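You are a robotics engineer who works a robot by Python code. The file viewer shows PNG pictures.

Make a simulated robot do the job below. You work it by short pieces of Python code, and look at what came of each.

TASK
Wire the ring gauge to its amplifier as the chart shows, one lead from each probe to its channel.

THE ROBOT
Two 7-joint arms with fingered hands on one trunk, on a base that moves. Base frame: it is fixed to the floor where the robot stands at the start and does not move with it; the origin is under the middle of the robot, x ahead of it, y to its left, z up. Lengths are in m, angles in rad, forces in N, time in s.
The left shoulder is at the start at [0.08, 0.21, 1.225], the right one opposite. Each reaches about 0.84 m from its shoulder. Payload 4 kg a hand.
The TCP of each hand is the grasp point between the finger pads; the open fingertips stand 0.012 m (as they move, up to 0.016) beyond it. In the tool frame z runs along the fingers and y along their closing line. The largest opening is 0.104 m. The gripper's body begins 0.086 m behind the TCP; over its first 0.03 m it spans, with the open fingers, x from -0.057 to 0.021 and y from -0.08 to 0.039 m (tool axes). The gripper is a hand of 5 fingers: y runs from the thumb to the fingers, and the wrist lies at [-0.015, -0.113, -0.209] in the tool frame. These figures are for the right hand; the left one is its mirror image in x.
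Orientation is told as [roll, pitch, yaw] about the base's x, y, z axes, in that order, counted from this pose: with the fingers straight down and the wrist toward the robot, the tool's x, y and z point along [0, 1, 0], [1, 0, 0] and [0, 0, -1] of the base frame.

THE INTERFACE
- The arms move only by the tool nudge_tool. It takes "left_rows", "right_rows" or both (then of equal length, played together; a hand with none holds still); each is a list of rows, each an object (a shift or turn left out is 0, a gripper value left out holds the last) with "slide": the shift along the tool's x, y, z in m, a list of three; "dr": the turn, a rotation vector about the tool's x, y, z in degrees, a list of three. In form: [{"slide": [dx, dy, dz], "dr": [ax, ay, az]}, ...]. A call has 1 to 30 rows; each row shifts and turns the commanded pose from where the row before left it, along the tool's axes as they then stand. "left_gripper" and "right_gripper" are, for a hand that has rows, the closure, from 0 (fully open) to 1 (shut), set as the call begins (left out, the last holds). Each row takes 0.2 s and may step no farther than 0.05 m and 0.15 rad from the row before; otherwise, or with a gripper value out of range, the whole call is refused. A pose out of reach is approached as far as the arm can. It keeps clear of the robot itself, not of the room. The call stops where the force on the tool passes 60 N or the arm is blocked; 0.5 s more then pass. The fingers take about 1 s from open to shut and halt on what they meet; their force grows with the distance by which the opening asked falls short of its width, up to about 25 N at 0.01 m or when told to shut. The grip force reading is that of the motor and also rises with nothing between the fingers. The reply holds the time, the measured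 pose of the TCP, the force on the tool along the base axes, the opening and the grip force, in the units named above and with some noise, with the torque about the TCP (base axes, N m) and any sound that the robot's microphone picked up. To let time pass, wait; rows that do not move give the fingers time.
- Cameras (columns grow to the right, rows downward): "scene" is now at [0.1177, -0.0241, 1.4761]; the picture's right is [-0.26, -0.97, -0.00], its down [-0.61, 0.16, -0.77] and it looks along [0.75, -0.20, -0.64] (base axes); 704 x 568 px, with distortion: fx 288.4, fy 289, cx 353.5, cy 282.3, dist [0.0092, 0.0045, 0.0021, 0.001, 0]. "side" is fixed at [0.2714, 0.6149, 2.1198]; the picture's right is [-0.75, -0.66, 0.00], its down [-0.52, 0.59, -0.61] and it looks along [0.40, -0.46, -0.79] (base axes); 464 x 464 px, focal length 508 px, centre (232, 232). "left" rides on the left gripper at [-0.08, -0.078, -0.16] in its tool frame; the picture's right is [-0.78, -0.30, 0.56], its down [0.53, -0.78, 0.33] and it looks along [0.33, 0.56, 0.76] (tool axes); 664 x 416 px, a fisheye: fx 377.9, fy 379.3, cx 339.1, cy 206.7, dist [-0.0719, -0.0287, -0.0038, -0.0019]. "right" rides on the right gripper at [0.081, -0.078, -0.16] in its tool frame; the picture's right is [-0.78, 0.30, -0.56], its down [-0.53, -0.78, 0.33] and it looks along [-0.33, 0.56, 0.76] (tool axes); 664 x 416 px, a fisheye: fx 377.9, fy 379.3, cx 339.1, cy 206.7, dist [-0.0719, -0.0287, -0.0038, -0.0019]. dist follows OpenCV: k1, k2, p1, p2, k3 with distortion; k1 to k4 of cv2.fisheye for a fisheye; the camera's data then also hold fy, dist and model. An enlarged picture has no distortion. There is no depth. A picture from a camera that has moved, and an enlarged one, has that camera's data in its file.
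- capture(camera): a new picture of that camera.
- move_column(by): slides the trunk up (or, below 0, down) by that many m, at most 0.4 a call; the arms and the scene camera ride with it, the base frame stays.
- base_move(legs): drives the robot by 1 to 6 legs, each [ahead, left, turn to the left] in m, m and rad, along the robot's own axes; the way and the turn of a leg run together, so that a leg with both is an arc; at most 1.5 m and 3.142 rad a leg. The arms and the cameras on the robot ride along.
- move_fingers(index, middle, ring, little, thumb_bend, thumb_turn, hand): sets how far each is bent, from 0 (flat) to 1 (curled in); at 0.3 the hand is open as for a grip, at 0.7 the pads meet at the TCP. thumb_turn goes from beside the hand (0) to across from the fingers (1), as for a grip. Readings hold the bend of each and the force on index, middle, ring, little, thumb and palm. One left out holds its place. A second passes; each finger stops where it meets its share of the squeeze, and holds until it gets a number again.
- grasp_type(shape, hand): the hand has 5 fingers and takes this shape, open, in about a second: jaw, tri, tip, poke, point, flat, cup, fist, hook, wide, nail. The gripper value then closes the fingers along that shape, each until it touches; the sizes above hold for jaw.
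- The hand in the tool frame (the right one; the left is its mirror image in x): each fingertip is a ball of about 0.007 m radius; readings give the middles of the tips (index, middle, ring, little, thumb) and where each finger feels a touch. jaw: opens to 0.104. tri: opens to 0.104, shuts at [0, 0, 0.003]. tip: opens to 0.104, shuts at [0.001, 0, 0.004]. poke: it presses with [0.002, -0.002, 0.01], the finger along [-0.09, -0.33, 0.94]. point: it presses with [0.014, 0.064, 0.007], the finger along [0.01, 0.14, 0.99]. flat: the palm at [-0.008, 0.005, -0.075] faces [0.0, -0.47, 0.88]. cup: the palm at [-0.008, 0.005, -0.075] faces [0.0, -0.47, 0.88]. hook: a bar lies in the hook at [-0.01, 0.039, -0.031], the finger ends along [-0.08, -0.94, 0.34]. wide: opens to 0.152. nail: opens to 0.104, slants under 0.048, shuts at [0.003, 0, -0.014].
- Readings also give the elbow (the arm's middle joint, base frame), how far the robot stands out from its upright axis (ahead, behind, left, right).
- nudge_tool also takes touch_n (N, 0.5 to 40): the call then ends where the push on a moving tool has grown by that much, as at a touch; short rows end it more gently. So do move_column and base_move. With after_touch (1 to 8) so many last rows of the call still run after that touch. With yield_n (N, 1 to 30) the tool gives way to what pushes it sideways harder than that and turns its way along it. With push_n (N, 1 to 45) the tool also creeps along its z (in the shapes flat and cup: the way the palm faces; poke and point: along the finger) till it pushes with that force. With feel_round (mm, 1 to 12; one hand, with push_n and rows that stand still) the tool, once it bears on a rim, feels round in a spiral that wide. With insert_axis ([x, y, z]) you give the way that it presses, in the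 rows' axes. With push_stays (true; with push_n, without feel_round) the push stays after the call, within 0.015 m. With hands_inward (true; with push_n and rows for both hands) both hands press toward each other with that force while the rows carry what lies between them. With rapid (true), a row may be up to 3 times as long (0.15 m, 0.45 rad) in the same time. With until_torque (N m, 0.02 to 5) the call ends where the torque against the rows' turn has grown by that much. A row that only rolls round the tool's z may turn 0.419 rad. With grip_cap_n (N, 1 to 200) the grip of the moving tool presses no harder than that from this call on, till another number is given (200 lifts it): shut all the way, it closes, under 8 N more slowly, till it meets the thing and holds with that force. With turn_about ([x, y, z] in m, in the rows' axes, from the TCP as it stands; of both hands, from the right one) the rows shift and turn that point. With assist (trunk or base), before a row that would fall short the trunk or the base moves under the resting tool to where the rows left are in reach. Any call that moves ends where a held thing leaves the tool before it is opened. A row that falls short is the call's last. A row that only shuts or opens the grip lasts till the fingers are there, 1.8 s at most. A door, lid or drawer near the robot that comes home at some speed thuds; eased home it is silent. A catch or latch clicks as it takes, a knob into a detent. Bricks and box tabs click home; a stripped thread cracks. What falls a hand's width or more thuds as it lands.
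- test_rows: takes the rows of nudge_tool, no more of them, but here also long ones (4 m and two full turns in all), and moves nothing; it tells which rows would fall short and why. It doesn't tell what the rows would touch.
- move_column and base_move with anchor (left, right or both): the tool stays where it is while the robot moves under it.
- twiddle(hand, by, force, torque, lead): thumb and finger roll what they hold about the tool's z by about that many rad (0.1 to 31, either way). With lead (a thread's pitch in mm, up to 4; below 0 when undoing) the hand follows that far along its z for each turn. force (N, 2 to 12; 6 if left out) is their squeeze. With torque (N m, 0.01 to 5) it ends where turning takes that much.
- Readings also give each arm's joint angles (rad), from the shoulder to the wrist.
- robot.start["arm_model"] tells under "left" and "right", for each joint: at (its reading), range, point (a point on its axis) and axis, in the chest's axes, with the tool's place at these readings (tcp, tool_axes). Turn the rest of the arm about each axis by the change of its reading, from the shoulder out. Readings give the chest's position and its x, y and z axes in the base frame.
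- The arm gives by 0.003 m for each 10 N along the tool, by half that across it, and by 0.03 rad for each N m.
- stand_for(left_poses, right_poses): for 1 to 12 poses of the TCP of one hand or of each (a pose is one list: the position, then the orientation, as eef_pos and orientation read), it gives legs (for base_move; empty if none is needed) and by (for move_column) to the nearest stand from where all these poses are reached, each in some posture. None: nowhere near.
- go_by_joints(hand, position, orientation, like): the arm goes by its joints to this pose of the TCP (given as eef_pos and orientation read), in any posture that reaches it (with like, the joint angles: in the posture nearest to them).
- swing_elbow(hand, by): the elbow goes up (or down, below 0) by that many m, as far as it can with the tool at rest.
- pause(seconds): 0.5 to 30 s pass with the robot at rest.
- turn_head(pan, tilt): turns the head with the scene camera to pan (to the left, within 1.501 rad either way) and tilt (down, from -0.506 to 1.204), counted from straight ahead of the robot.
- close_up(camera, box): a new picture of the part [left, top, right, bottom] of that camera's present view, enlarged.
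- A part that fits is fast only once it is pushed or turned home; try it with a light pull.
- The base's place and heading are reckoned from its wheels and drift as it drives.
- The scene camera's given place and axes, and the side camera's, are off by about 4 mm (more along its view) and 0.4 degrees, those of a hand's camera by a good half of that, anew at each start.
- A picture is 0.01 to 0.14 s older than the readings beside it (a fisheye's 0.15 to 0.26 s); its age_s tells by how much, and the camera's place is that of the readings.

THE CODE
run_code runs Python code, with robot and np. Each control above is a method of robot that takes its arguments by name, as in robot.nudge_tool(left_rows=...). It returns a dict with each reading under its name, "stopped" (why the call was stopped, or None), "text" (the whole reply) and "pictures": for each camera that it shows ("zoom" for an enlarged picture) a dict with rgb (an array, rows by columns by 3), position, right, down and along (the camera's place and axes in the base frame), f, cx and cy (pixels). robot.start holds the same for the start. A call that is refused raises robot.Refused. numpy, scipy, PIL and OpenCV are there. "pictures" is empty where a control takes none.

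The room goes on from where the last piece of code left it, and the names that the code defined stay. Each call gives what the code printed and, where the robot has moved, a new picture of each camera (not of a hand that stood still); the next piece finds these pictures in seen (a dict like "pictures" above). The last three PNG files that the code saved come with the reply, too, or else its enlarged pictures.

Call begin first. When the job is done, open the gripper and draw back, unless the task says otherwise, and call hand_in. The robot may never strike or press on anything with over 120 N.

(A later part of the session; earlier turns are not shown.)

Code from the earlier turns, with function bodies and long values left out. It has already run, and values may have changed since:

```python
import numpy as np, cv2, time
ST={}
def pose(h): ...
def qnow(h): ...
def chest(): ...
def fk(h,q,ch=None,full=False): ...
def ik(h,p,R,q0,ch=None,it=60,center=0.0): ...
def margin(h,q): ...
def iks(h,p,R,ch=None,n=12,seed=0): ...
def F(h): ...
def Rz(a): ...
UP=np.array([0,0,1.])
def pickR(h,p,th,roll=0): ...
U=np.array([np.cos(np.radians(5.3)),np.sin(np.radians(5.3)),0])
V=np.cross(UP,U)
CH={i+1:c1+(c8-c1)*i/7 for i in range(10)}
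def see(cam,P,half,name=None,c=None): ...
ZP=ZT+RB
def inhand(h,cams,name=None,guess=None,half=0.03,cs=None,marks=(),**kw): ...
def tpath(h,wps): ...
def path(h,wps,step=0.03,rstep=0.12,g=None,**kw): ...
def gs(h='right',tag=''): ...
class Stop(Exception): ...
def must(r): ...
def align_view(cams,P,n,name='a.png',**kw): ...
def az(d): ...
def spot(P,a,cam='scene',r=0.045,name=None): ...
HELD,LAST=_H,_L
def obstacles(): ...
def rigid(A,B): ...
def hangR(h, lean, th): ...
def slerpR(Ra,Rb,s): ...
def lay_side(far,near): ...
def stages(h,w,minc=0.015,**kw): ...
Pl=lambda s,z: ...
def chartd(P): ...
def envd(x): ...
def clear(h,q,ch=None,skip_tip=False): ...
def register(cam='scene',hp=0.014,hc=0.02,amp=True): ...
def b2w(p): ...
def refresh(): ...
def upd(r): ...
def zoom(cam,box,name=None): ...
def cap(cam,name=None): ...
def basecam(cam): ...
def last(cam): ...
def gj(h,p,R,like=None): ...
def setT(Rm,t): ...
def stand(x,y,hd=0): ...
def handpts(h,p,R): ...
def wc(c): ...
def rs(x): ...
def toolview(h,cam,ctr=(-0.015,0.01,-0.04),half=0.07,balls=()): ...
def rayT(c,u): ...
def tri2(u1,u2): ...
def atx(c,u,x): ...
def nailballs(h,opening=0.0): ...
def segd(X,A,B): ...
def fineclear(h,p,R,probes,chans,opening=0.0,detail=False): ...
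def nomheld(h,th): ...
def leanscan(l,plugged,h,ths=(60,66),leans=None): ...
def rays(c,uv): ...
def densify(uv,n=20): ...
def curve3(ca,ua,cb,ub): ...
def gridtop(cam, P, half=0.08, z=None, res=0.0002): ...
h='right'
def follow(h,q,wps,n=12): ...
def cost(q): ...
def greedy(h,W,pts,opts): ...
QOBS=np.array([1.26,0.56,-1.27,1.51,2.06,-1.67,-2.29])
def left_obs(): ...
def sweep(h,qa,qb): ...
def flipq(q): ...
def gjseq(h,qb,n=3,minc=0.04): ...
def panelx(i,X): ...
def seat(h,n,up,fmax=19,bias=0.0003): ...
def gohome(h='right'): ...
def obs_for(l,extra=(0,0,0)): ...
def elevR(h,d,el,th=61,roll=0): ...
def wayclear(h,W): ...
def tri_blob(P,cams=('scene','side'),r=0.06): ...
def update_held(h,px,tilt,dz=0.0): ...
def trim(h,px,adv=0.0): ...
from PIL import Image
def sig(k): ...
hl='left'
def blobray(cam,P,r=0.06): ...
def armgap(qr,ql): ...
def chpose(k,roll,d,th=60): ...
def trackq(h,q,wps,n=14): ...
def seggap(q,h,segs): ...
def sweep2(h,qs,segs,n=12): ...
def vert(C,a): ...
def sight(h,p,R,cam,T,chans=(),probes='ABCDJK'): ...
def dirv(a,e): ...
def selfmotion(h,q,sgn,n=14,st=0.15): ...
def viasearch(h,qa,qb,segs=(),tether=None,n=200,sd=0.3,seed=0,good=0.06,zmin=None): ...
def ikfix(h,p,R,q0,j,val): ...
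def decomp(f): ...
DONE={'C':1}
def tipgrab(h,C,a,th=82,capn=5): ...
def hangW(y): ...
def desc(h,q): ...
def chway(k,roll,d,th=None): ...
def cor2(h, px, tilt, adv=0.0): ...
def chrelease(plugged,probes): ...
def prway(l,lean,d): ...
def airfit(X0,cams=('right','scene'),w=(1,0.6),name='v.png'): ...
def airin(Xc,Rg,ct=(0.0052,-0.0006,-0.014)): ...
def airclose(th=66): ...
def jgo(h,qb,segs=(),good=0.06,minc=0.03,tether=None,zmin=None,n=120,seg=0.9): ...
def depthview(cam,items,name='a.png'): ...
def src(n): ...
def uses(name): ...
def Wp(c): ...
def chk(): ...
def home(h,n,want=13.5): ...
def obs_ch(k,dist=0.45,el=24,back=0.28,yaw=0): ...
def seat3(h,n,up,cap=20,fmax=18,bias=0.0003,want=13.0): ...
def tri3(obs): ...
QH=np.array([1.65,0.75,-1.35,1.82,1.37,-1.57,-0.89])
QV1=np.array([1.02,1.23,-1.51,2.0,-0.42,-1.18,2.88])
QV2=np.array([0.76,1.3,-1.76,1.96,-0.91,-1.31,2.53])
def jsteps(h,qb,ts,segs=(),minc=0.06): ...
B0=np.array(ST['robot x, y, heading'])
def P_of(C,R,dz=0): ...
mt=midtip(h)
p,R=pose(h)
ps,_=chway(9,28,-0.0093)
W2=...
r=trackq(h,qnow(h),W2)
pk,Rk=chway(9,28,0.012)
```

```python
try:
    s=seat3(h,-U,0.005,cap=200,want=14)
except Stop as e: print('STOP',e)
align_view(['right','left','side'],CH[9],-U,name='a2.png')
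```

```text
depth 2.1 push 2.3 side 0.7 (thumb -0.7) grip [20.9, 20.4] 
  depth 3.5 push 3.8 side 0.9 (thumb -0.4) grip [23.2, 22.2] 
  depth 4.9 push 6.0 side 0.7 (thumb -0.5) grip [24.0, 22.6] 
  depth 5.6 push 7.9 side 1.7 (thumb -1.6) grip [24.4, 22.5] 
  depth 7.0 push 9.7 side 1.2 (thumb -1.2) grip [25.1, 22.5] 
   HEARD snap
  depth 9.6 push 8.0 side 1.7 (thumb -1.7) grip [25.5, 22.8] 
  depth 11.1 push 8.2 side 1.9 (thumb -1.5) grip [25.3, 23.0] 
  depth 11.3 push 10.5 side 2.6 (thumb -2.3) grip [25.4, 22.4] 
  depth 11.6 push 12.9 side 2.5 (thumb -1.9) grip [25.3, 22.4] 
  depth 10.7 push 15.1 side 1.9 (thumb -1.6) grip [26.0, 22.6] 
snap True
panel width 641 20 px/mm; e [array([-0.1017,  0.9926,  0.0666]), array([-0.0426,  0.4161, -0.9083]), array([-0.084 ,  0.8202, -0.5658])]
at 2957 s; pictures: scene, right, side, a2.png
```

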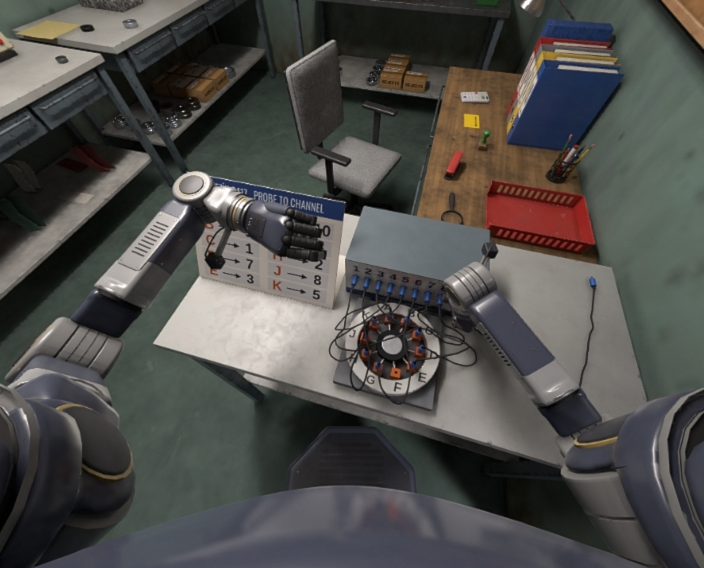

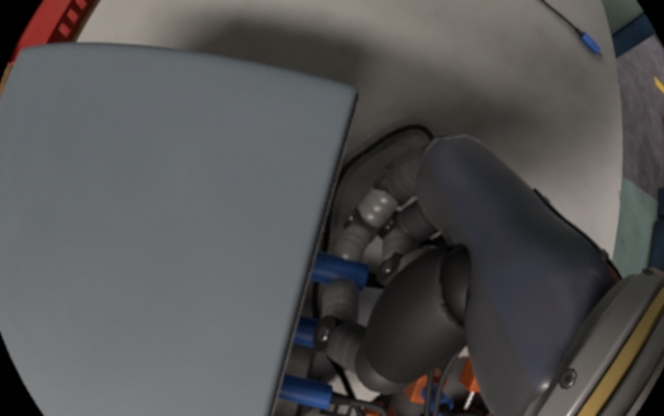

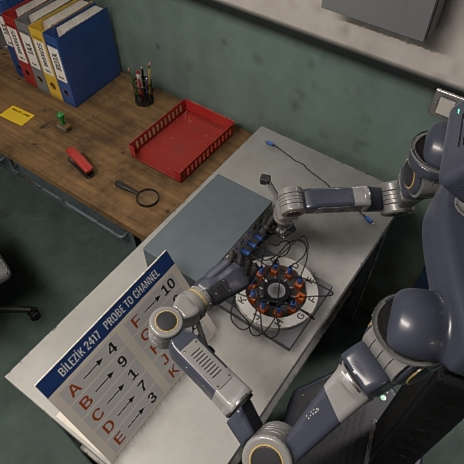

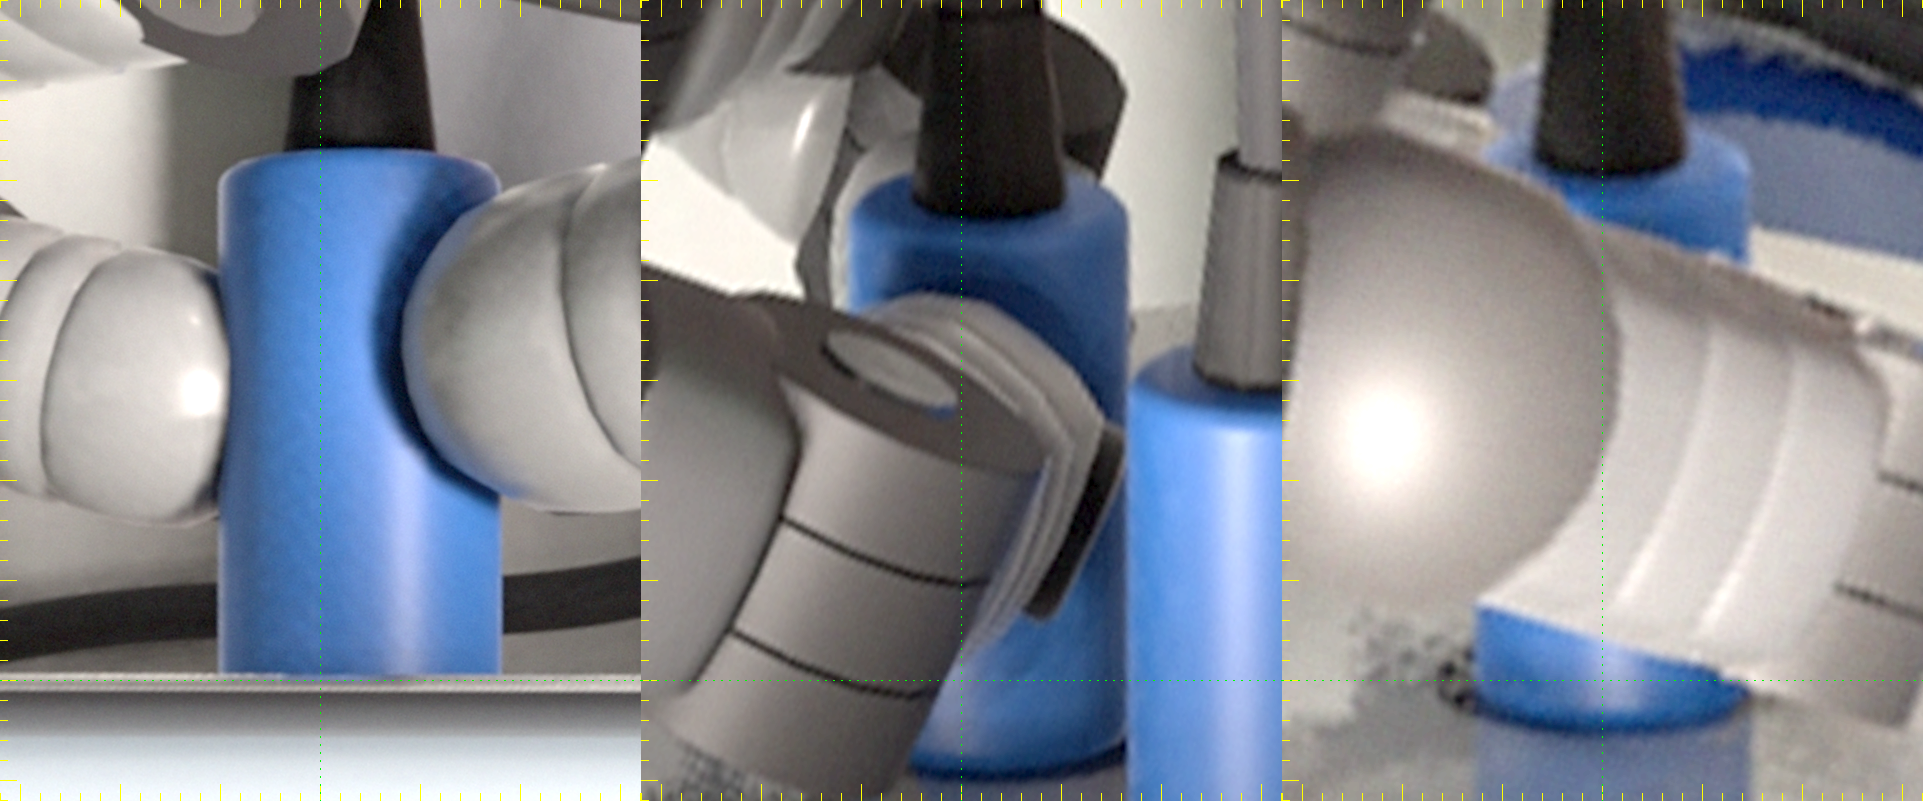

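```python
try:
    chrelease([1,2,3,4,5,6,7,8],'ABCDEGHJK')
    DONE['B']=9
    p,R=pose(h)
    Rl=pickR(h,az(40),75,0)
    W=[(p+UP*0.02-V*0.03,slerpR(R,Rl,0.2)),(np.array([0.77,-0.28,1.08]),slerpR(R,Rl,0.7)),(np.array([0.74,-0.36,1.06]),Rl)]
    t=tpath(h,W); print(t)
    if 'every' in t: must(path(h,W,step=0.01,rstep=0.08,touch_n=2.5))
except Stop as e: print('STOP',e)
for c in ['right','left','side','scene']: basecam(c)
c=see('scene',np.array([0.70,-0.10,0.92]),0.2,name='a.png')
align_view(['left','side'],CH[9],-U,name='a2.png')
```

```text
pull -2.4 N after 1.5 mm
every row is in reach [(0.0144, 'amp', 4), (0.0254, 'amp', 4), (0.0576, 'amp', 0)]
right at [ 0.769  -0.1755  1.0402] err mm 1.6 F [-0.42  0.16 -0.3 ] gap 0.0205 q [ 1.28  0.62 -1.53  2.12  0.32 -1.98  2.59] stop: None
every row is in reach
right at [ 0.7417 -0.3594  1.0597] err mm 1.8 F [-0.11  1.09  0.2 ] gap 0.0205 q [ 1.86  1.61 -2.15  2.29  0.43 -1.12  2.17] stop: None
panel width 641 20 px/mm; e [array([-0.0428,  0.418 , -0.9074]), array([-0.084 ,  0.8202, -0.5658])]
at 2977 s; pictures: scene, right, side, a.png, a2.png
```

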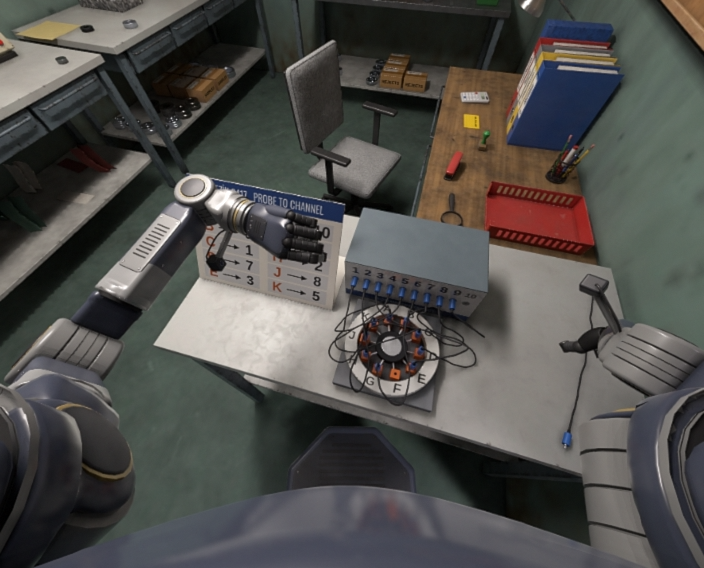

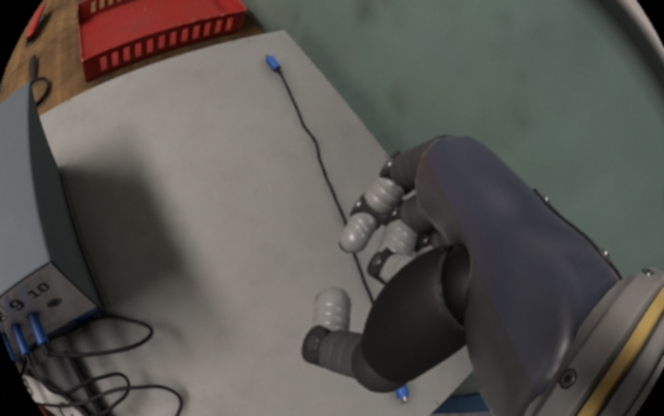

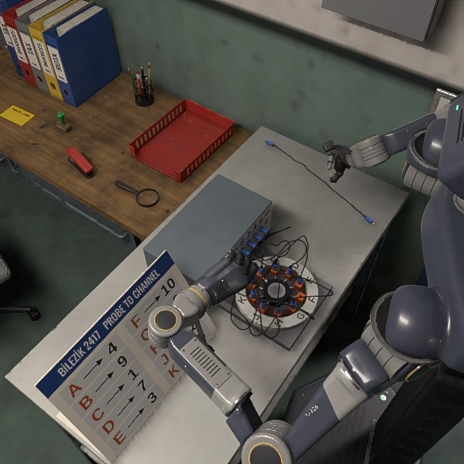

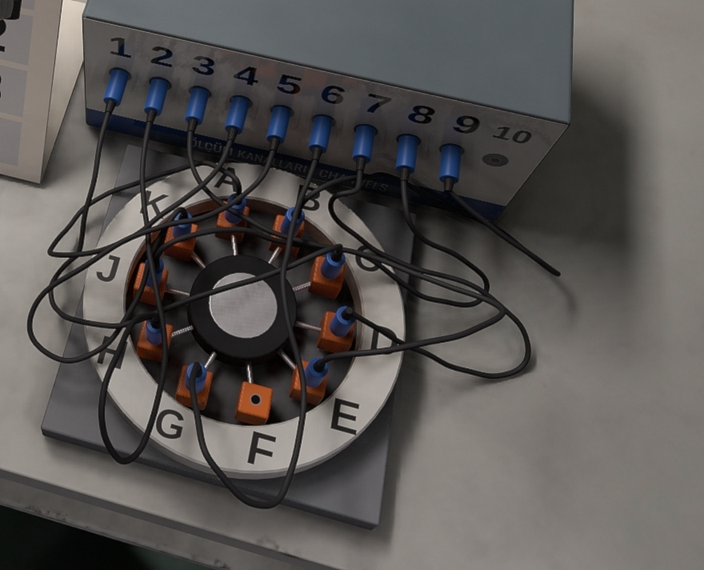

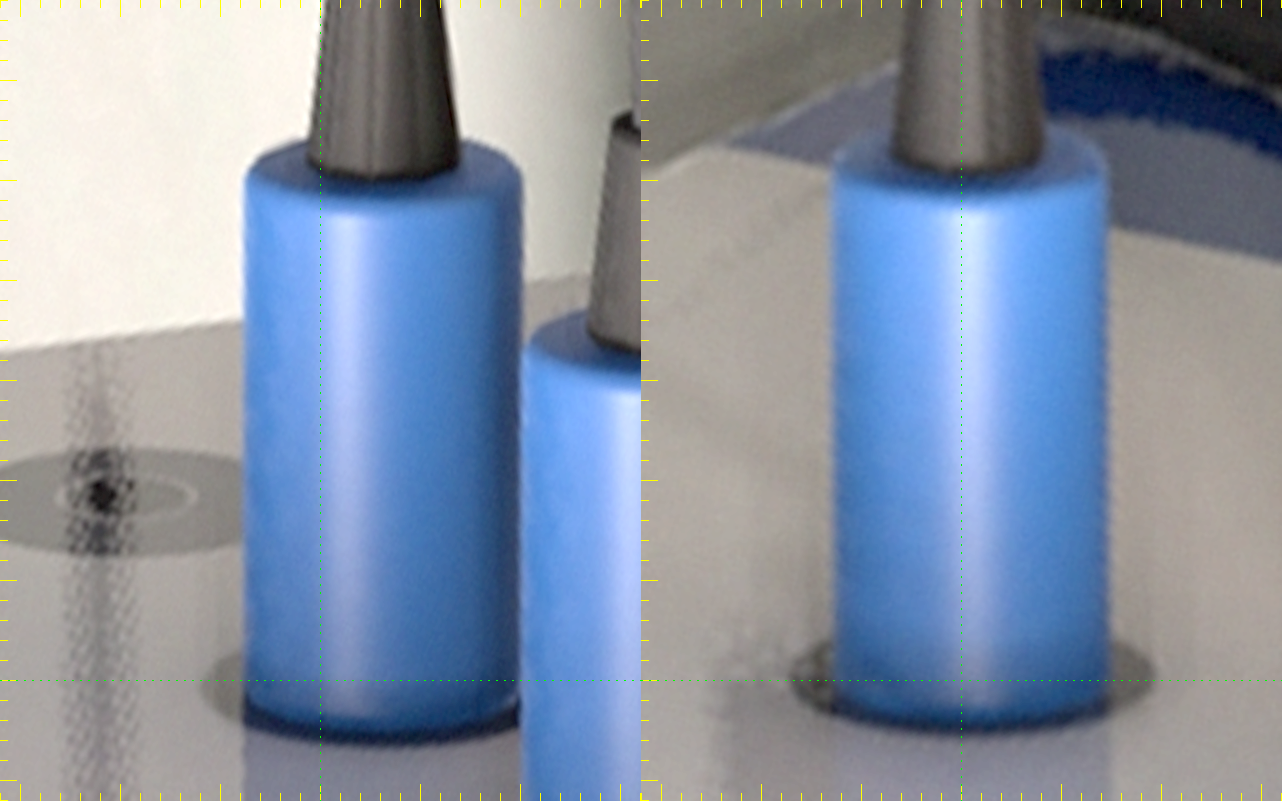

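```python
Cf,af=spot(np.array([1.08,-0.53,ZP]),az(0),'right',0.06,name='a.png')
Cn,an=spot(np.array([0.617,-0.461,ZP]),az(167),'scene',0.05,name='b.png')
q0=qnow(h)
for th in (60,63,66):
    Rg=pickR(h,af,th); pg=Cf-af*0.003-Rg@mt
    W=[(pg+UP*0.08,Rg),(pg,Rg)]
    print(th,tpath(h,W)[:200]); r=trackq(h,q0,W); print(r)
print({k:ST[k] for k in ST if 'base' in k or 'chest' in k or 'column' in k or 'trunk' in k})
```

```text
spot [ 1.0844 -0.534   0.8575] az 5 [(167, 0.62)] others []
spot [ 0.6182 -0.4607  0.8575] az 167 [(209, 0.55)] others []
60 right hand would fall short: row 1, 2 (row 1: joint 4 at its end (1 is at the shoulder); short by 0.007 m and 0.017 rad; the last pose is in reach with the trunk moved by -0.1 m; with assist the robot
(None, 0.011879787538272634)
63 right hand would fall short: row 1, 2 (row 1: joint 4 at its end (1 is at the shoulder); short by 0.011 m and 0.017 rad; the last pose is in reach with the trunk moved by -0.15 m; with assist the robo
(None, 0.015591300157215606)
66 right hand would fall short: row 1, 2 (row 1: joint 4 at its end (1 is at the shoulder); short by 0.016 m and 0.017 rad; the last pose is in reach with the trunk moved by -0.15 m; with assist the robo
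(None, 0.019599557235130544)
{'trunk travel left (down, up)': [-0.732, 0.108], 'chest position': array([ 0.2994, -0.0678,  1.362 ]), 'chest axes': array([[ 0.9354,  0.3536, -0.0016],
       [-0.3536,  0.9354,  0.0005],
       [ 0.0017,  0.0001,  1.    ]])}
at 2977 s; pictures: scene, side, a.png, b.png
```

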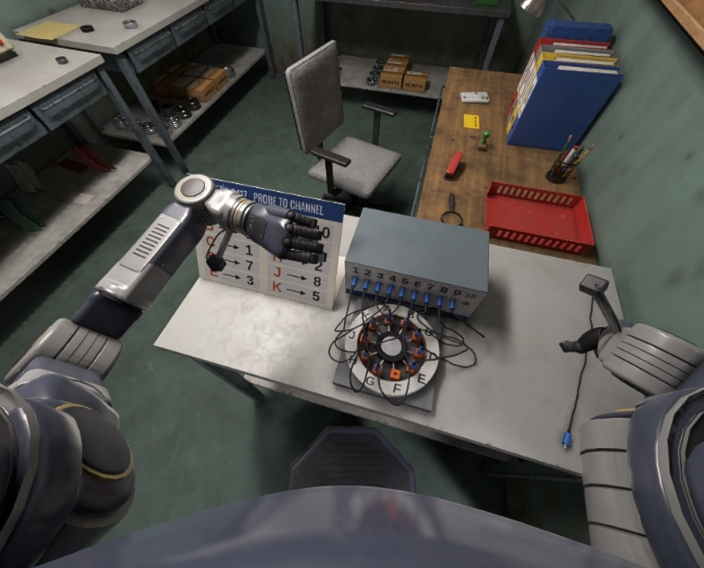

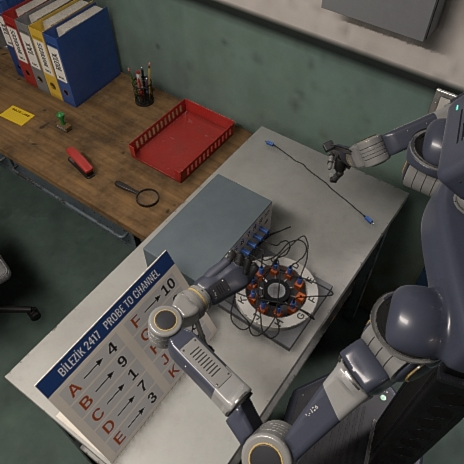

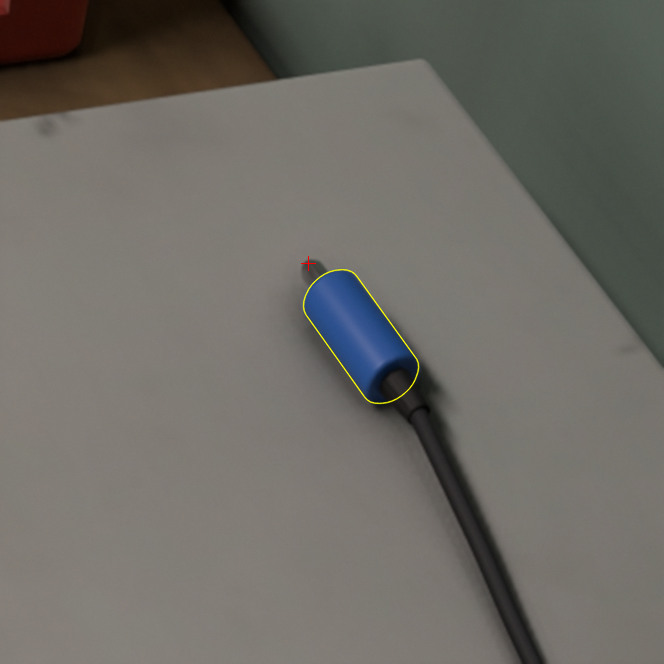

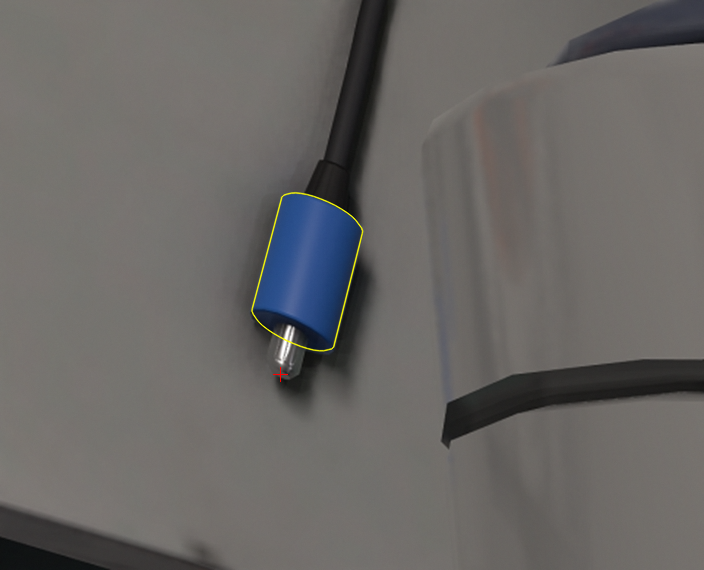

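```python
for n in ['fk','ik','iks','trackq','probeR','aimR','gj','jgo','stages','obs_for','envd']:
    src(n)
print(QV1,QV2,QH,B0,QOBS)
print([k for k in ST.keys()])
```

```text
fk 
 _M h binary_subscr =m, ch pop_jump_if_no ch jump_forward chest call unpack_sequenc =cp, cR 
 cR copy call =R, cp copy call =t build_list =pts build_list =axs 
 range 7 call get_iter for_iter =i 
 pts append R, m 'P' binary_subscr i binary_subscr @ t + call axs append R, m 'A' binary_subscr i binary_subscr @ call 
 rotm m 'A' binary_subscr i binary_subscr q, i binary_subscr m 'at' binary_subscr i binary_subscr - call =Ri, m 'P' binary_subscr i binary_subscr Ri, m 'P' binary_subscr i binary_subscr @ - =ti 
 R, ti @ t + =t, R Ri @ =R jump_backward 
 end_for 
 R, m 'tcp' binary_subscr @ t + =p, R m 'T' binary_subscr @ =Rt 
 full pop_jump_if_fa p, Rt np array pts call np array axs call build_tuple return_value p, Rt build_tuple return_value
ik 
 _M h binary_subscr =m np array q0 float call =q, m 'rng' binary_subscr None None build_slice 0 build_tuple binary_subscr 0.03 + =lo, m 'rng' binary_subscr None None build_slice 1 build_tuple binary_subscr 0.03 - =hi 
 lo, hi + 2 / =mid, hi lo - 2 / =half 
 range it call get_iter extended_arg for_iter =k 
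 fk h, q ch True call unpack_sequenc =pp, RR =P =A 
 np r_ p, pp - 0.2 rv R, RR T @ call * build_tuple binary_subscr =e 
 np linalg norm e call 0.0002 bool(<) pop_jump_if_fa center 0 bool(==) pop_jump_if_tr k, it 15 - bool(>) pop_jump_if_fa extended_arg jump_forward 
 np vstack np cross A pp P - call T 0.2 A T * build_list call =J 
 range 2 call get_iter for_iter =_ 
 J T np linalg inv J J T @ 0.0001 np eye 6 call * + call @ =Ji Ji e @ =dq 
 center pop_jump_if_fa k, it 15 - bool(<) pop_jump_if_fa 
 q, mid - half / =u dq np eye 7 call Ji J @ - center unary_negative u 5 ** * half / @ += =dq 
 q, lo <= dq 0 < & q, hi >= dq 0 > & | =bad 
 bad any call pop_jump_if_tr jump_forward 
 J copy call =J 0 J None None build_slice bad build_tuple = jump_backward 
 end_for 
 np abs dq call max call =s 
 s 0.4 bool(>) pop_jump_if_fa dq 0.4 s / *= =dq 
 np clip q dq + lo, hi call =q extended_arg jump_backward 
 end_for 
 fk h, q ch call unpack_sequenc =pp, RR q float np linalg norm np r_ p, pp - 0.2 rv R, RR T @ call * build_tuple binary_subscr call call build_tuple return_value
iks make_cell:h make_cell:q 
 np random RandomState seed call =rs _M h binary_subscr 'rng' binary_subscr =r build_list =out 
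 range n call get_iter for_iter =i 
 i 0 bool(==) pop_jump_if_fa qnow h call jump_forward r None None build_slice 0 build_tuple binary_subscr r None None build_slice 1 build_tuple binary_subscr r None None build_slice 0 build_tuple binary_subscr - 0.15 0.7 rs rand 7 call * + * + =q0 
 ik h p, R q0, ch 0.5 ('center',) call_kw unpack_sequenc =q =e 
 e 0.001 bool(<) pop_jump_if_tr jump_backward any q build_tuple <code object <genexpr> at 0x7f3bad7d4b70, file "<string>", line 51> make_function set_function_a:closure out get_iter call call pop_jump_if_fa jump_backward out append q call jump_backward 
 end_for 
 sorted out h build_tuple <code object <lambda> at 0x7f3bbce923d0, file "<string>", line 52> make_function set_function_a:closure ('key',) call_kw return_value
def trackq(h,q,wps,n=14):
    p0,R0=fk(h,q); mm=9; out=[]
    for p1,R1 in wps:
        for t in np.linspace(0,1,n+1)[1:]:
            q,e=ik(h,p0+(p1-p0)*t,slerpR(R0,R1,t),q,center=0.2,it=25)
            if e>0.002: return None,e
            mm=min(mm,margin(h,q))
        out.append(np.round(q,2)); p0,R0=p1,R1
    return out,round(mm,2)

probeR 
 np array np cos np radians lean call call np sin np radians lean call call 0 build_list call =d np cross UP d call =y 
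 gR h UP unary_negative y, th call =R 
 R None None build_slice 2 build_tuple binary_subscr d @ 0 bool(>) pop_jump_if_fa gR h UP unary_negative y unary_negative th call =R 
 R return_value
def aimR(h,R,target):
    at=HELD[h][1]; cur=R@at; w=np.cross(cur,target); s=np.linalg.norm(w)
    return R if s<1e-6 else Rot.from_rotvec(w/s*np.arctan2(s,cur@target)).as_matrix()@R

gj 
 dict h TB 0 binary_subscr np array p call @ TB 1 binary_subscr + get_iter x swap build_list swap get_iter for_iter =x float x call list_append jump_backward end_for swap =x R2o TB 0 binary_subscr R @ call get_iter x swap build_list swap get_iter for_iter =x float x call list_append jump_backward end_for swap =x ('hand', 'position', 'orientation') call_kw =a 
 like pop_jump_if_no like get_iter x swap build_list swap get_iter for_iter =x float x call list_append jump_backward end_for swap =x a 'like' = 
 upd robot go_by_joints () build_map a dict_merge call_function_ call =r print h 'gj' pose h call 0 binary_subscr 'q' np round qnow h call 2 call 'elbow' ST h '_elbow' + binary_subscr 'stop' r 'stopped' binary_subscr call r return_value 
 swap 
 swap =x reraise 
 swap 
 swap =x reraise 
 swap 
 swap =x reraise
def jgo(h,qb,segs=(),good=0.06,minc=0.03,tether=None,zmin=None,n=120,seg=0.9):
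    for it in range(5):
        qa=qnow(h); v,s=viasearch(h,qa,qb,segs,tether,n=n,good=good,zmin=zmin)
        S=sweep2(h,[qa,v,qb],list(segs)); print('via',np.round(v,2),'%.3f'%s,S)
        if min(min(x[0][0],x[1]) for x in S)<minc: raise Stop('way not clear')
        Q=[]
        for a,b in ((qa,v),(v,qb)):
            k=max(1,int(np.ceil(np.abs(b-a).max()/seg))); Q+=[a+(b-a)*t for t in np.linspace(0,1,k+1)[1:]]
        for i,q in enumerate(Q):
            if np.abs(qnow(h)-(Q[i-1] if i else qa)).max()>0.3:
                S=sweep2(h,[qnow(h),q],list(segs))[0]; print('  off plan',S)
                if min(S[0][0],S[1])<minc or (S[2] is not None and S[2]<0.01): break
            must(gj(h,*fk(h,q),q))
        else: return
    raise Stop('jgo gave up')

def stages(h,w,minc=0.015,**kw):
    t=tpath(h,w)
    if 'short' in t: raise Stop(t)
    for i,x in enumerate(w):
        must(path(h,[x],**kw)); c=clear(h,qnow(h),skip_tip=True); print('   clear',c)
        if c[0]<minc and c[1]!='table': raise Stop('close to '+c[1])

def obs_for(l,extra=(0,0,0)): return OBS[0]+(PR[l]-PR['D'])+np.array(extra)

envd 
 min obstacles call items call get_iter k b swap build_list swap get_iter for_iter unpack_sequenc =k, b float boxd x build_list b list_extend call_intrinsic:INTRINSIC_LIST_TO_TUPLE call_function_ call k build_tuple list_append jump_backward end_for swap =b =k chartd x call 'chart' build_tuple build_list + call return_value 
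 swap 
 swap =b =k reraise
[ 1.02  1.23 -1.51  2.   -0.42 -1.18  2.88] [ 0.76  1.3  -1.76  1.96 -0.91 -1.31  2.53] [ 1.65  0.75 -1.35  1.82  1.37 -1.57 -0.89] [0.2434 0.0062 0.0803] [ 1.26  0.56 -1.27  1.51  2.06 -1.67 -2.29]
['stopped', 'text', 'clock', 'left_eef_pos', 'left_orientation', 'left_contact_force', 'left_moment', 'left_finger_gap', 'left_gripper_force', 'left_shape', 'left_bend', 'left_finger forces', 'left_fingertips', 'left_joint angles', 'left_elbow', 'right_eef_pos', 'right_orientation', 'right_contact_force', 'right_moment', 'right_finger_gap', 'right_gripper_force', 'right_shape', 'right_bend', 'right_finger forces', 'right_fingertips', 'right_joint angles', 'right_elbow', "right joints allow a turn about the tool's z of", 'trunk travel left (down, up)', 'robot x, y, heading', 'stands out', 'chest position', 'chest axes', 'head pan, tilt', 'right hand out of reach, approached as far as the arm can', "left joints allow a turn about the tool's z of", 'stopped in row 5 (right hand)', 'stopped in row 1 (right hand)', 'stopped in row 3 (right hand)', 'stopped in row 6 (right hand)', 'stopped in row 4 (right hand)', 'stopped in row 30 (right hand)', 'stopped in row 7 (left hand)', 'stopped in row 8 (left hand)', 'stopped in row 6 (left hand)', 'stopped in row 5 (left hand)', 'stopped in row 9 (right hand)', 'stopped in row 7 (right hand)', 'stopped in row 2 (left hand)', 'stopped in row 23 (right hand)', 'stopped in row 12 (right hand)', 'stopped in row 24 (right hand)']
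at 2977 s; pictures: none, as the robot has not moved
```

```python
cp,cR=chest(); print(cp,cR,ST['robot x, y, heading'])
def chf(x,y,yaw,z=1.362): return (np.array([x,y,z]),Rz(np.degrees(yaw)))
def trk(q,wps,ch,n=12):
    p0,R0=fk(h,q,ch); mm=9; out=[]
    for p1,R1 in wps:
        for t in np.linspace(0,1,n+1)[1:]:
            q,e=ik(h,p0+(p1-p0)*t,slerpR(R0,R1,t),q,ch,center=0.2,it=25)
            if e>0.002: return None,(len(out),t,np.round(q,2))
            mm=min(mm,margin(h,q))
        out.append(np.round(q,2)); p0,R0=p1,R1
    return out,round(mm,2)
print(HELD[h])
seed=np.array([-0.2,-0.12,0.12,2.38,-2.25,1.32,1.16])
for b in [(0.17,0.0,0.08),(0.243,0.006,0.08),(0.297,-0.07,0.362)]:
  for z in (1.362,1.25):
    ch=chf(*b,z)
    for lean in (190,203,215):
        pF,RF=prway('F',lean,-0.009)
        S=iks(h,pF,RF,ch,n=14)
        print(b,z,lean,[(np.round(q,2).tolist(),round(margin(h,q),2),clear(h,q,ch,skip_tip=True)[0]) for q in S[:3]])
for lean in (170,180,190,203,215,225):
    pF,RF=prway('F',lean,-0.009); print(lean,fineclear(h,pF,RF,'ABCDEGHJK',range(1,10),0.0,detail=True),fineclear(h,pF,RF,'ABCDEGHJK',range(1,10),0.02))
```

```text
[ 0.2994 -0.0678  1.362 ] [[ 0.9354 -0.3536  0.0017]
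 [ 0.3536  0.9354  0.0001]
 [-0.0016  0.0005  1.    ]] [np.float64(0.2977377325863911), np.float64(-0.0700370756895101), np.float64(0.36013408142557385)]
(array([ 0.007 , -0.0012, -0.0116]), array([ 0.9296, -0.0785,  0.3602]))
(0.17, 0.0, 0.08) 1.362 190 [([0.48, -0.28, -0.23, 1.48, -1.69, 0.98, 0.01], 0.87, 0.02), ([-0.55, -0.32, 0.44, 1.48, -1.35, 0.69, -0.0], 0.83, 0.02), ([-1.16, -0.47, 0.7, 1.48, -0.86, 0.44, -0.23], 0.68, 0.02)]
(0.17, 0.0, 0.08) 1.362 203 [([-0.74, -0.22, 0.76, 1.39, -1.5, 1.03, 0.04], 0.93, 0.018), ([0.53, -0.15, -0.22, 1.39, -1.76, 1.26, 0.02], 0.75, 0.018), ([-1.18, -0.37, 0.95, 1.39, -1.23, 0.84, -0.01], 0.68, 0.018)]
(0.17, 0.0, 0.08) 1.362 215 [([-0.54, -0.0, 0.84, 1.27, -1.79, 1.46, 0.01], 0.55, 0.016), ([0.7, -0.0, -0.4, 1.27, -1.79, 1.46, 0.0], 0.54, 0.016), ([-1.42, -0.25, 1.39, 1.27, -1.46, 1.22, 0.02], 0.44, 0.016)]
(0.17, 0.0, 0.08) 1.25 190 [([0.53, -0.33, -0.29, 1.89, -1.94, 1.07, 0.42], 0.68, 0.02), ([-0.82, -0.44, 0.63, 1.89, -1.69, 0.6, 0.58], 0.68, 0.02), ([-1.45, -0.77, 0.81, 1.89, -1.09, 0.12, 0.33], 0.38, 0.02)]
(0.17, 0.0, 0.08) 1.25 203 [([-0.87, -0.31, 0.88, 1.78, -1.63, 1.02, 0.46], 0.78, 0.018), ([0.59, -0.18, -0.28, 1.78, -1.88, 1.35, 0.39], 0.65, 0.018), ([-1.38, -0.64, 1.01, 1.78, -1.25, 0.62, 0.39], 0.48, 0.018)]
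(0.17, 0.0, 0.08) 1.25 215 [([-1.38, -0.37, 1.34, 1.66, -1.48, 1.18, 0.4], 0.49, 0.016), ([0.78, -0.02, -0.46, 1.66, -1.83, 1.56, 0.37], 0.45, 0.016), ([1.47, 0.83, -2.02, 1.66, -0.88, 0.73, 0.17], 0.39, 0.016)]
(0.243, 0.006, 0.08) 1.362 190 [([0.36, -0.5, -0.06, 1.6, -1.61, 1.03, -0.11], 0.65, 0.02), ([-0.69, -0.58, 0.33, 1.6, -0.93, 0.53, -0.33], 0.57, 0.02), ([-0.94, -0.64, 0.39, 1.6, -0.55, 0.42, -0.58], 0.51, 0.02)]
(0.243, 0.006, 0.08) 1.362 203 [([-0.26, -0.41, 0.34, 1.54, -1.49, 1.08, -0.05], 0.74, 0.018), ([0.25, -0.37, 0.07, 1.54, -1.69, 1.27, -0.06], 0.73, 0.018), ([-0.92, -0.57, 0.58, 1.54, -1.05, 0.75, -0.18], 0.58, 0.018)]
(0.243, 0.006, 0.08) 1.362 215 [([-1.05, -0.5, 0.8, 1.45, -1.21, 1.04, -0.09], 0.66, 0.016), ([0.23, -0.23, 0.14, 1.45, -1.78, 1.51, -0.05], 0.49, 0.016), ([1.62, 0.77, -2.4, 1.45, 2.59, -0.73, 2.73], 0.16, 0.016)]
(0.243, 0.006, 0.08) 1.25 190 [([0.34, -0.59, -0.06, 2.03, -1.81, 1.06, 0.27], 0.54, 0.02), ([-1.02, -0.81, 0.47, 2.03, -1.05, 0.21, 0.07], 0.34, 0.02), ([-1.16, -0.87, 0.49, 2.03, -0.47, 0.13, -0.44], 0.28, 0.02)]
(0.243, 0.006, 0.08) 1.25 203 [([0.22, -0.43, 0.1, 1.95, -1.77, 1.33, 0.31], 0.62, 0.018), ([-0.96, -0.72, 0.66, 1.95, -1.27, 0.66, 0.27], 0.43, 0.018), ([-1.29, -0.91, 0.68, 1.95, -0.8, 0.4, -0.04], 0.24, 0.018)]
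(0.243, 0.006, 0.08) 1.25 215 [([-0.94, -0.55, 0.85, 1.85, -1.38, 1.09, 0.31], 0.6, 0.016), ([0.18, -0.27, 0.18, 1.85, -1.77, 1.58, 0.31], 0.42, 0.016), ([-0.71, -0.44, 0.77, 1.85, 1.63, -1.25, -2.81], 0.19, 0.016)]
(0.297, -0.07, 0.362) 1.362 190 [([-1.17, -0.77, 0.02, 1.68, -2.02, -0.7, 1.05], 0.39, 0.02), ([-0.52, -0.77, -0.04, 1.68, 0.11, 0.42, -1.4], 0.38, 0.02), ([-0.35, -0.78, -0.05, 1.68, -0.26, 0.43, -1.11], 0.38, 0.02)]
(0.297, -0.07, 0.362) 1.362 203 [([0.35, -0.71, 0.02, 1.67, -1.5, 1.06, -0.28], 0.44, 0.018), ([-0.08, -0.73, 0.09, 1.67, -1.18, 0.78, -0.36], 0.42, 0.018), ([-0.56, -0.77, 0.14, 1.67, -0.62, 0.52, -0.69], 0.39, 0.018)]
(0.297, -0.07, 0.362) 1.362 215 [([0.17, -0.6, 0.15, 1.63, -1.55, 1.2, -0.19], 0.55, 0.016), ([-0.33, -0.67, 0.27, 1.63, -1.23, 0.91, -0.25], 0.48, 0.016), ([-0.71, -0.74, 0.32, 1.63, -0.87, 0.69, -0.43], 0.41, 0.016)]
(0.297, -0.07, 0.362) 1.25 190 [([-1.0, -0.95, 0.01, 2.11, -1.82, -0.48, 0.71], 0.2, 0.02), ([-0.45, -0.96, -0.05, 2.11, -0.11, 0.17, -1.22], 0.19, 0.02), ([-0.28, -0.97, -0.07, 2.11, 2.34, -0.24, 2.55], 0.18, 0.02)]
(0.297, -0.07, 0.362) 1.25 203 [([0.35, -0.88, 0.02, 2.1, -1.64, 1.06, 0.03], 0.27, 0.018), ([-0.63, -0.96, 0.18, 2.1, -0.86, 0.31, -0.34], 0.19, 0.018), ([-0.68, -0.97, 0.18, 2.1, 2.39, -0.28, 2.71], 0.18, 0.018)]
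(0.297, -0.07, 0.362) 1.25 215 [([0.17, -0.73, 0.17, 2.06, -1.63, 1.23, 0.13], 0.42, 0.016), ([-0.23, -0.8, 0.29, 2.06, -1.46, 0.95, 0.13], 0.36, 0.016), ([-0.53, -0.87, 0.36, 2.06, -1.27, 0.72, 0.06], 0.28, 0.016)]
170 [(-0.0091, 'G', 0), (0.0104, 'ring', 0), (0.0132, 'table', 5), (0.0248, 'E', 4)] (-0.0121, 'G', 0)
180 [(-0.0037, 'G', 0), (0.0104, 'ring', 0), (0.0132, 'table', 5), (0.0207, 'E', 4)] (-0.0096, 'G', 0)
190 [(0.0011, 'G', 0), (0.0104, 'ring', 0), (0.0132, 'table', 5), (0.0156, 'E', 4)] (-0.0062, 'G', 0)
203 [(0.0057, 'G', 0), (0.0083, 'E', 4), (0.0104, 'ring', 0), (0.0132, 'table', 5)] (0.0012, 'G', 0)
215 [(0.0019, 'E', 4), (0.0104, 'ring', 0), (0.0109, 'G', 0), (0.0132, 'table', 5)] (-0.0024, 'E', 4)
225 [(-0.0024, 'E', 4), (0.0104, 'ring', 0), (0.0132, 'table', 5), (0.0157, 'G', 0)] (-0.0095, 'E', 4)
at 2977 s; pictures: none, as the robot has not moved
```

```python
ch=chf(0.17,0.0,0.08)
pF,RF=prway('F',203,0.012)
for q0_ in ([0.53,-0.15,-0.22,1.39,-1.76,1.26,0.02],[-0.74,-0.22,0.76,1.39,-1.5,1.03,0.04]):
  qF,e=ik(h,pF,RF,np.array(q0_),ch)
  for C,a_ in (([0.618,-0.461],167),([0.618,-0.461],200),([0.62,-0.38],167),([0.62,-0.38],140),([0.62,-0.38],200),([0.62,-0.38],100)):
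    Rg=pickR(h,az(a_),63); pg=np.array([C[0],C[1],ZP])-Rg@mt
    W=[(pF+UP*0.04+az(230)*0.03,RF),(np.array([0.56,-0.18,1.0]),slerpR(RF,Rg,0.25)),(np.array([0.58,-0.30,1.0]),slerpR(RF,Rg,0.7)),(pg+UP*0.06,Rg),(pg,Rg)]
    r=trk(qF,W,ch)
    print(C,a_,r if r[0] is None else (r[1],[q.tolist() for q in r[0]][1::1],[clear(h,q,ch,skip_tip=True)[0] for q in r[0]]))
```

```text
[0.618, -0.461] 167 (None, (3, np.float64(0.8333333333333333), array([ 0.84,  1.13, -1.55,  0.06, -1.2 ,  1.75,  1.16])))
[0.618, -0.461] 200 (None, (3, np.float64(0.75), array([ 0.69,  1.16, -1.77,  0.06, -1.22,  1.85,  0.78])))
[0.62, -0.38] 167 (None, (3, np.float64(1.0), array([ 0.74,  1.09, -1.56,  0.06, -1.16,  1.72,  1.29])))
[0.62, -0.38] 140 (0.03, [[-0.12, -0.22, 0.73, 1.84, -1.83, 1.6, 0.82], [1.07, 0.36, -0.32, 1.51, -2.11, 1.94, 1.64], [1.12, 0.93, -1.19, 0.56, -1.5, 1.54, 1.79], [0.87, 0.95, -1.29, 0.09, -1.26, 1.47, 1.5]], [0.081, 0.156, 0.187, 0.067, 0.005])
[0.62, -0.38] 200 (None, (3, np.float64(0.9166666666666666), array([ 0.59,  1.12, -1.75,  0.06, -1.22,  1.83,  0.91])))
[0.62, -0.38] 100 (0.26, [[-0.03, -0.34, 0.62, 1.84, -1.67, 1.4, 0.81], [-0.98, -0.45, 1.59, 1.73, -1.77, 1.3, 1.99], [-1.51, -0.75, 1.7, 1.12, -1.58, 1.07, 2.44], [-1.61, -0.73, 1.64, 0.89, -1.42, 0.96, 2.24]], [0.081, 0.153, 0.183, 0.066, 0.003])
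[0.618, -0.461] 167 (None, (3, np.float64(0.41666666666666663), array([-1.84, -1.09,  1.57,  0.95, -1.25,  1.56,  1.45])))
[0.618, -0.461] 200 (None, (3, np.float64(0.08333333333333333), array([-1.84, -1.12,  1.55,  1.27, -1.35,  1.61,  1.28])))
[0.62, -0.38] 167 (None, (3, np.float64(0.5), array([-1.84, -1.12,  1.45,  1.03, -1.17,  1.44,  1.53])))
[0.62, -0.38] 140 (None, (3, np.float64(0.8333333333333333), array([-1.84, -1.01,  1.57,  0.83, -1.21,  1.37,  1.81])))
[0.62, -0.38] 200 (None, (3, np.float64(0.08333333333333333), array([-1.84, -1.12,  1.54,  1.29, -1.35,  1.6 ,  1.29])))
[0.62, -0.38] 100 (0.26, [[-0.54, -0.54, 0.86, 1.84, -1.44, 1.1, 0.81], [-0.99, -0.55, 1.5, 1.73, -1.68, 1.2, 2.01], [-1.51, -0.75, 1.7, 1.12, -1.58, 1.07, 2.44], [-1.61, -0.73, 1.64, 0.89, -1.42, 0.96, 2.24]], [0.08, 0.154, 0.182, 0.066, 0.003])
at 2977 s; pictures: none, as the robot has not moved
```

```python
Rg=pickR(h,af,63); pg=Cf-af*0.003-Rg@mt
for dz in (0.1,0.15,0.2,0.25):
    ch=(cp-UP*dz,cR)
    S=iks(h,pg,Rg,ch,n=8)
    print(dz,[(np.round(q,2).tolist(),round(margin(h,q),2),clear(h,q,ch,skip_tip=True)[0]) for q in S[:2]])
for bx in (0.17,0.2):
 for z in (1.27,1.2):
  ch=chf(bx,0.0,0.08,z)
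  pF,RF=prway('F',203,0.012)
  qF,e=ik(h,pF,RF,np.array([0.53,-0.15,-0.22,1.6,-1.76,1.26,0.2]),ch)
  for C,a_ in (([0.618,-0.461],167),([0.62,-0.40],150)):
    Rg=pickR(h,az(a_),63); pg=np.array([C[0],C[1],ZP])-Rg@mt
    W=[(pF+UP*0.04+az(230)*0.03,RF),(np.array([0.56,-0.18,0.98]),slerpR(RF,Rg,0.25)),(np.array([0.58,-0.30,0.98]),slerpR(RF,Rg,0.7)),(pg+UP*0.06,Rg),(pg,Rg)]
    r=trk(qF,W,ch)
    print(bx,z,C,a_,r if r[0] is None else (r[1],[q.tolist() for q in r[0]],[clear(h,q,ch,skip_tip=True)[0] for q in r[0]]))
```

```text
0.1 []
0.15 [([0.6, 1.18, 1.07, 0.25, -1.54, -0.67, 1.51], 0.22, 0.005), ([0.64, 1.14, 0.58, 0.25, -1.09, -0.73, 1.53], 0.22, 0.005)]
0.2 [([0.51, 1.22, 1.14, 0.45, -1.45, -0.74, 1.3], 0.41, 0.005), ([0.58, 1.14, 0.65, 0.45, -1.02, -0.84, 1.35], 0.41, 0.005)]
0.25 [([0.46, 1.29, 1.14, 0.56, -1.39, -0.83, 1.18], 0.52, 0.005), ([0.54, 1.19, 0.67, 0.56, -0.99, -0.94, 1.24], 0.52, 0.005)]
0.17 1.27 [0.618, -0.461] 167 (None, (3, np.float64(1.0), array([ 0.85,  1.25, -1.36,  0.06, -1.4 ,  1.91,  1.26])))
0.17 1.27 [0.62, -0.4] 150 (0.03, [[0.26, -0.19, 0.1, 1.94, -1.83, 1.43, 0.52], [0.02, -0.05, 0.7, 2.02, -1.9, 1.85, 1.03], [1.49, 0.76, -1.06, 1.58, -1.59, 1.75, 1.87], [1.16, 1.23, -1.64, 0.65, -1.03, 1.62, 1.77], [1.04, 1.13, -1.63, 0.42, -1.05, 1.6, 1.62]], [0.082, 0.137, 0.173, 0.066, 0.007])
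0.17 1.2 [0.618, -0.461] 167 (None, (4, np.float64(0.5833333333333333), array([ 0.85,  1.31, -1.46,  0.06, -1.29,  1.98,  1.29])))
0.17 1.2 [0.62, -0.4] 150 (0.04, [[0.37, -0.09, 0.01, 2.11, -1.86, 1.53, 0.77], [0.71, 0.13, 0.03, 2.14, -1.82, 1.97, 1.32], [1.54, 1.05, -1.18, 1.64, -1.3, 1.63, 2.01], [1.22, 1.39, -1.71, 0.81, -0.88, 1.64, 1.88], [1.16, 1.28, -1.74, 0.68, -0.92, 1.59, 1.77]], [0.081, 0.137, 0.172, 0.067, 0.005])
0.2 1.27 [0.618, -0.461] 167 (None, (3, np.float64(0.75), array([-1.84, -1.12,  1.81,  0.88, -1.41,  1.84,  1.57])))
0.2 1.27 [0.62, -0.4] 150 (None, (3, np.float64(1.0), array([-1.84, -1.12,  1.69,  0.85, -1.27,  1.67,  1.85])))
0.2 1.2 [0.618, -0.461] 167 (0.03, [[0.18, -0.2, 0.22, 2.19, -1.82, 1.51, 0.75], [1.54, 0.16, -0.79, 2.2, -1.71, 1.98, 1.31], [1.58, 1.24, -1.37, 1.66, -1.12, 1.61, 1.82], [1.09, 1.43, -1.87, 0.48, -0.86, 1.9, 1.44], [1.0, 1.29, -1.76, 0.28, -1.02, 1.89, 1.33]], [0.081, 0.138, 0.17, 0.026, 0.007])
0.2 1.2 [0.62, -0.4] 150 (0.03, [[0.18, -0.2, 0.22, 2.19, -1.82, 1.51, 0.75], [1.57, 0.08, -0.77, 2.22, -1.73, 1.98, 1.32], [1.63, 1.0, -1.17, 1.73, -1.31, 1.69, 2.03], [1.33, 1.4, -1.75, 0.95, -0.87, 1.6, 1.9], [1.28, 1.3, -1.8, 0.84, -0.91, 1.55, 1.79]], [0.081, 0.139, 0.172, 0.065, 0.006])
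at 2977 s; pictures: none, as the robot has not moved
```

```python
r=robot.close_up(camera='side',box=[264,150,464,464])
Image.fromarray(r['pictures']['zoom']['rgb']).save('a.png')
print(ST['stands out'])
print(obstacles())
c=see('scene',np.array([0.42,-0.05,0.85]),0.3,name='b.png')
```

```text
[0.548, 0.27, 0.472, 0.559]
{'table': (array([0.815 , 0.    , 0.8305]), array([0.3  , 0.605, 0.02 ])), 'amp': (array([ 0.907, -0.023,  0.928]), array([0.1  , 0.177, 0.078])), 'ring': (array([ 0.669, -0.036,  0.872]), array([0.105, 0.105, 0.025])), 'wall': (array([ 1.2 , -0.78,  1.  ]), array([0.85, 0.15, 1.  ])), 'cab': (array([ 0.83, -0.62,  1.65]), array([0.19, 0.07, 0.27])), 'chartback': (array([0.84 , 0.375, 0.91 ]), array([0.035, 0.2  , 0.06 ]))}
at 2977 s; pictures: a.png, b.png
```

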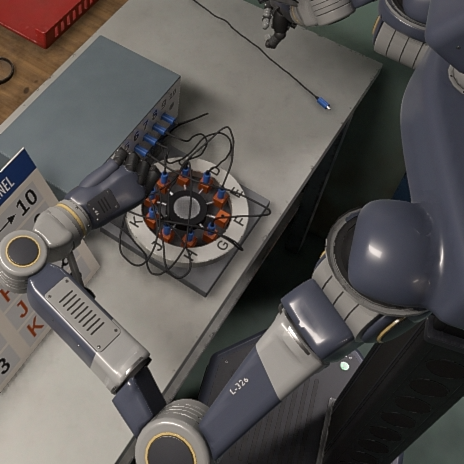

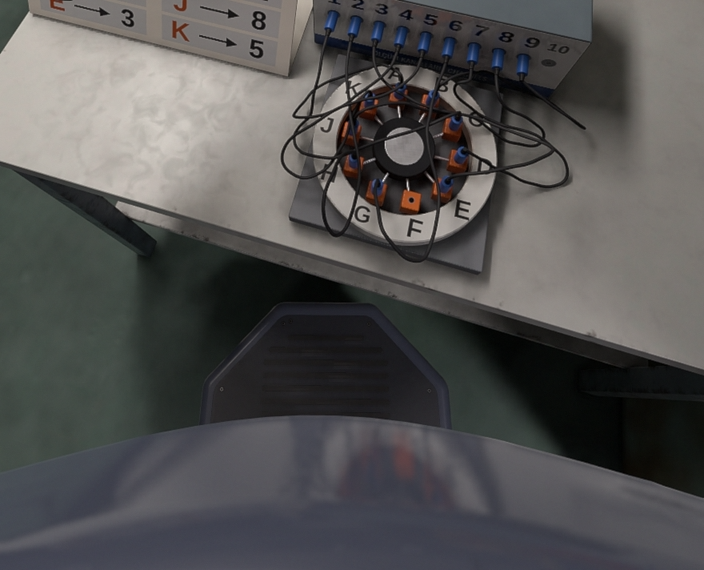

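```python
Rg=pickR(h,af,62); pg=Cf-af*0.003-Rg@mt
W=[(np.array([0.95,-0.47,1.0]),Rg)]
print(tpath(h,W))
must(path(h,W,step=0.02,rstep=0.1))
qL0=qnow(hl); PL0=pose(hl)
r=upd(robot.move_column(by=-0.2,anchor='both')); print(r['stopped'],r['text'][:200])
print(chest()[0],pose(h)[0],pose(hl)[0],qnow(h),qnow(hl),ST['right_elbow'],ST['left_elbow'])
print(clear(h,qnow(h),skip_tip=True),clear(hl,qnow(hl)))
print(tpath(h,[(pg+UP*0.06,Rg),(pg-UP*0.005,Rg)]))
```

```text
every row is in reach
right at [ 0.9515 -0.4706  1.0008] err mm 1.8 F [-0.44 -0.65 -0.1 ] gap 0.0205 q [ 1.4   1.31 -1.92  1.37  0.5  -1.14  2.44] stop: None
None clock: 2984.2
left_eef_pos: [0.6298, 0.0931, 1.1893]
left_orientation: [1.021, -0.53, -2.452]
left_contact_force: [0.4, 0.2, 0.5]
left_moment: [-0.01, 0.0, 0.02]
left_finger_gap: 0.0066
left_gripper_f
[ 0.3014 -0.0686  1.1629] [ 0.9515 -0.4702  1.0008] [0.6771 0.1219 1.1893] [ 1.464  1.681 -1.62   1.548  0.897 -1.395  2.194] [ 0.726  1.333 -0.986  1.442  2.658 -1.468 -1.864] [ 0.566 -0.511  1.195] [0.415 0.419 1.079]
(0.117, 'wall', 6) (0.145, 'chart', 9)
every row is in reach
at 2984 s; pictures: scene, right, side
```

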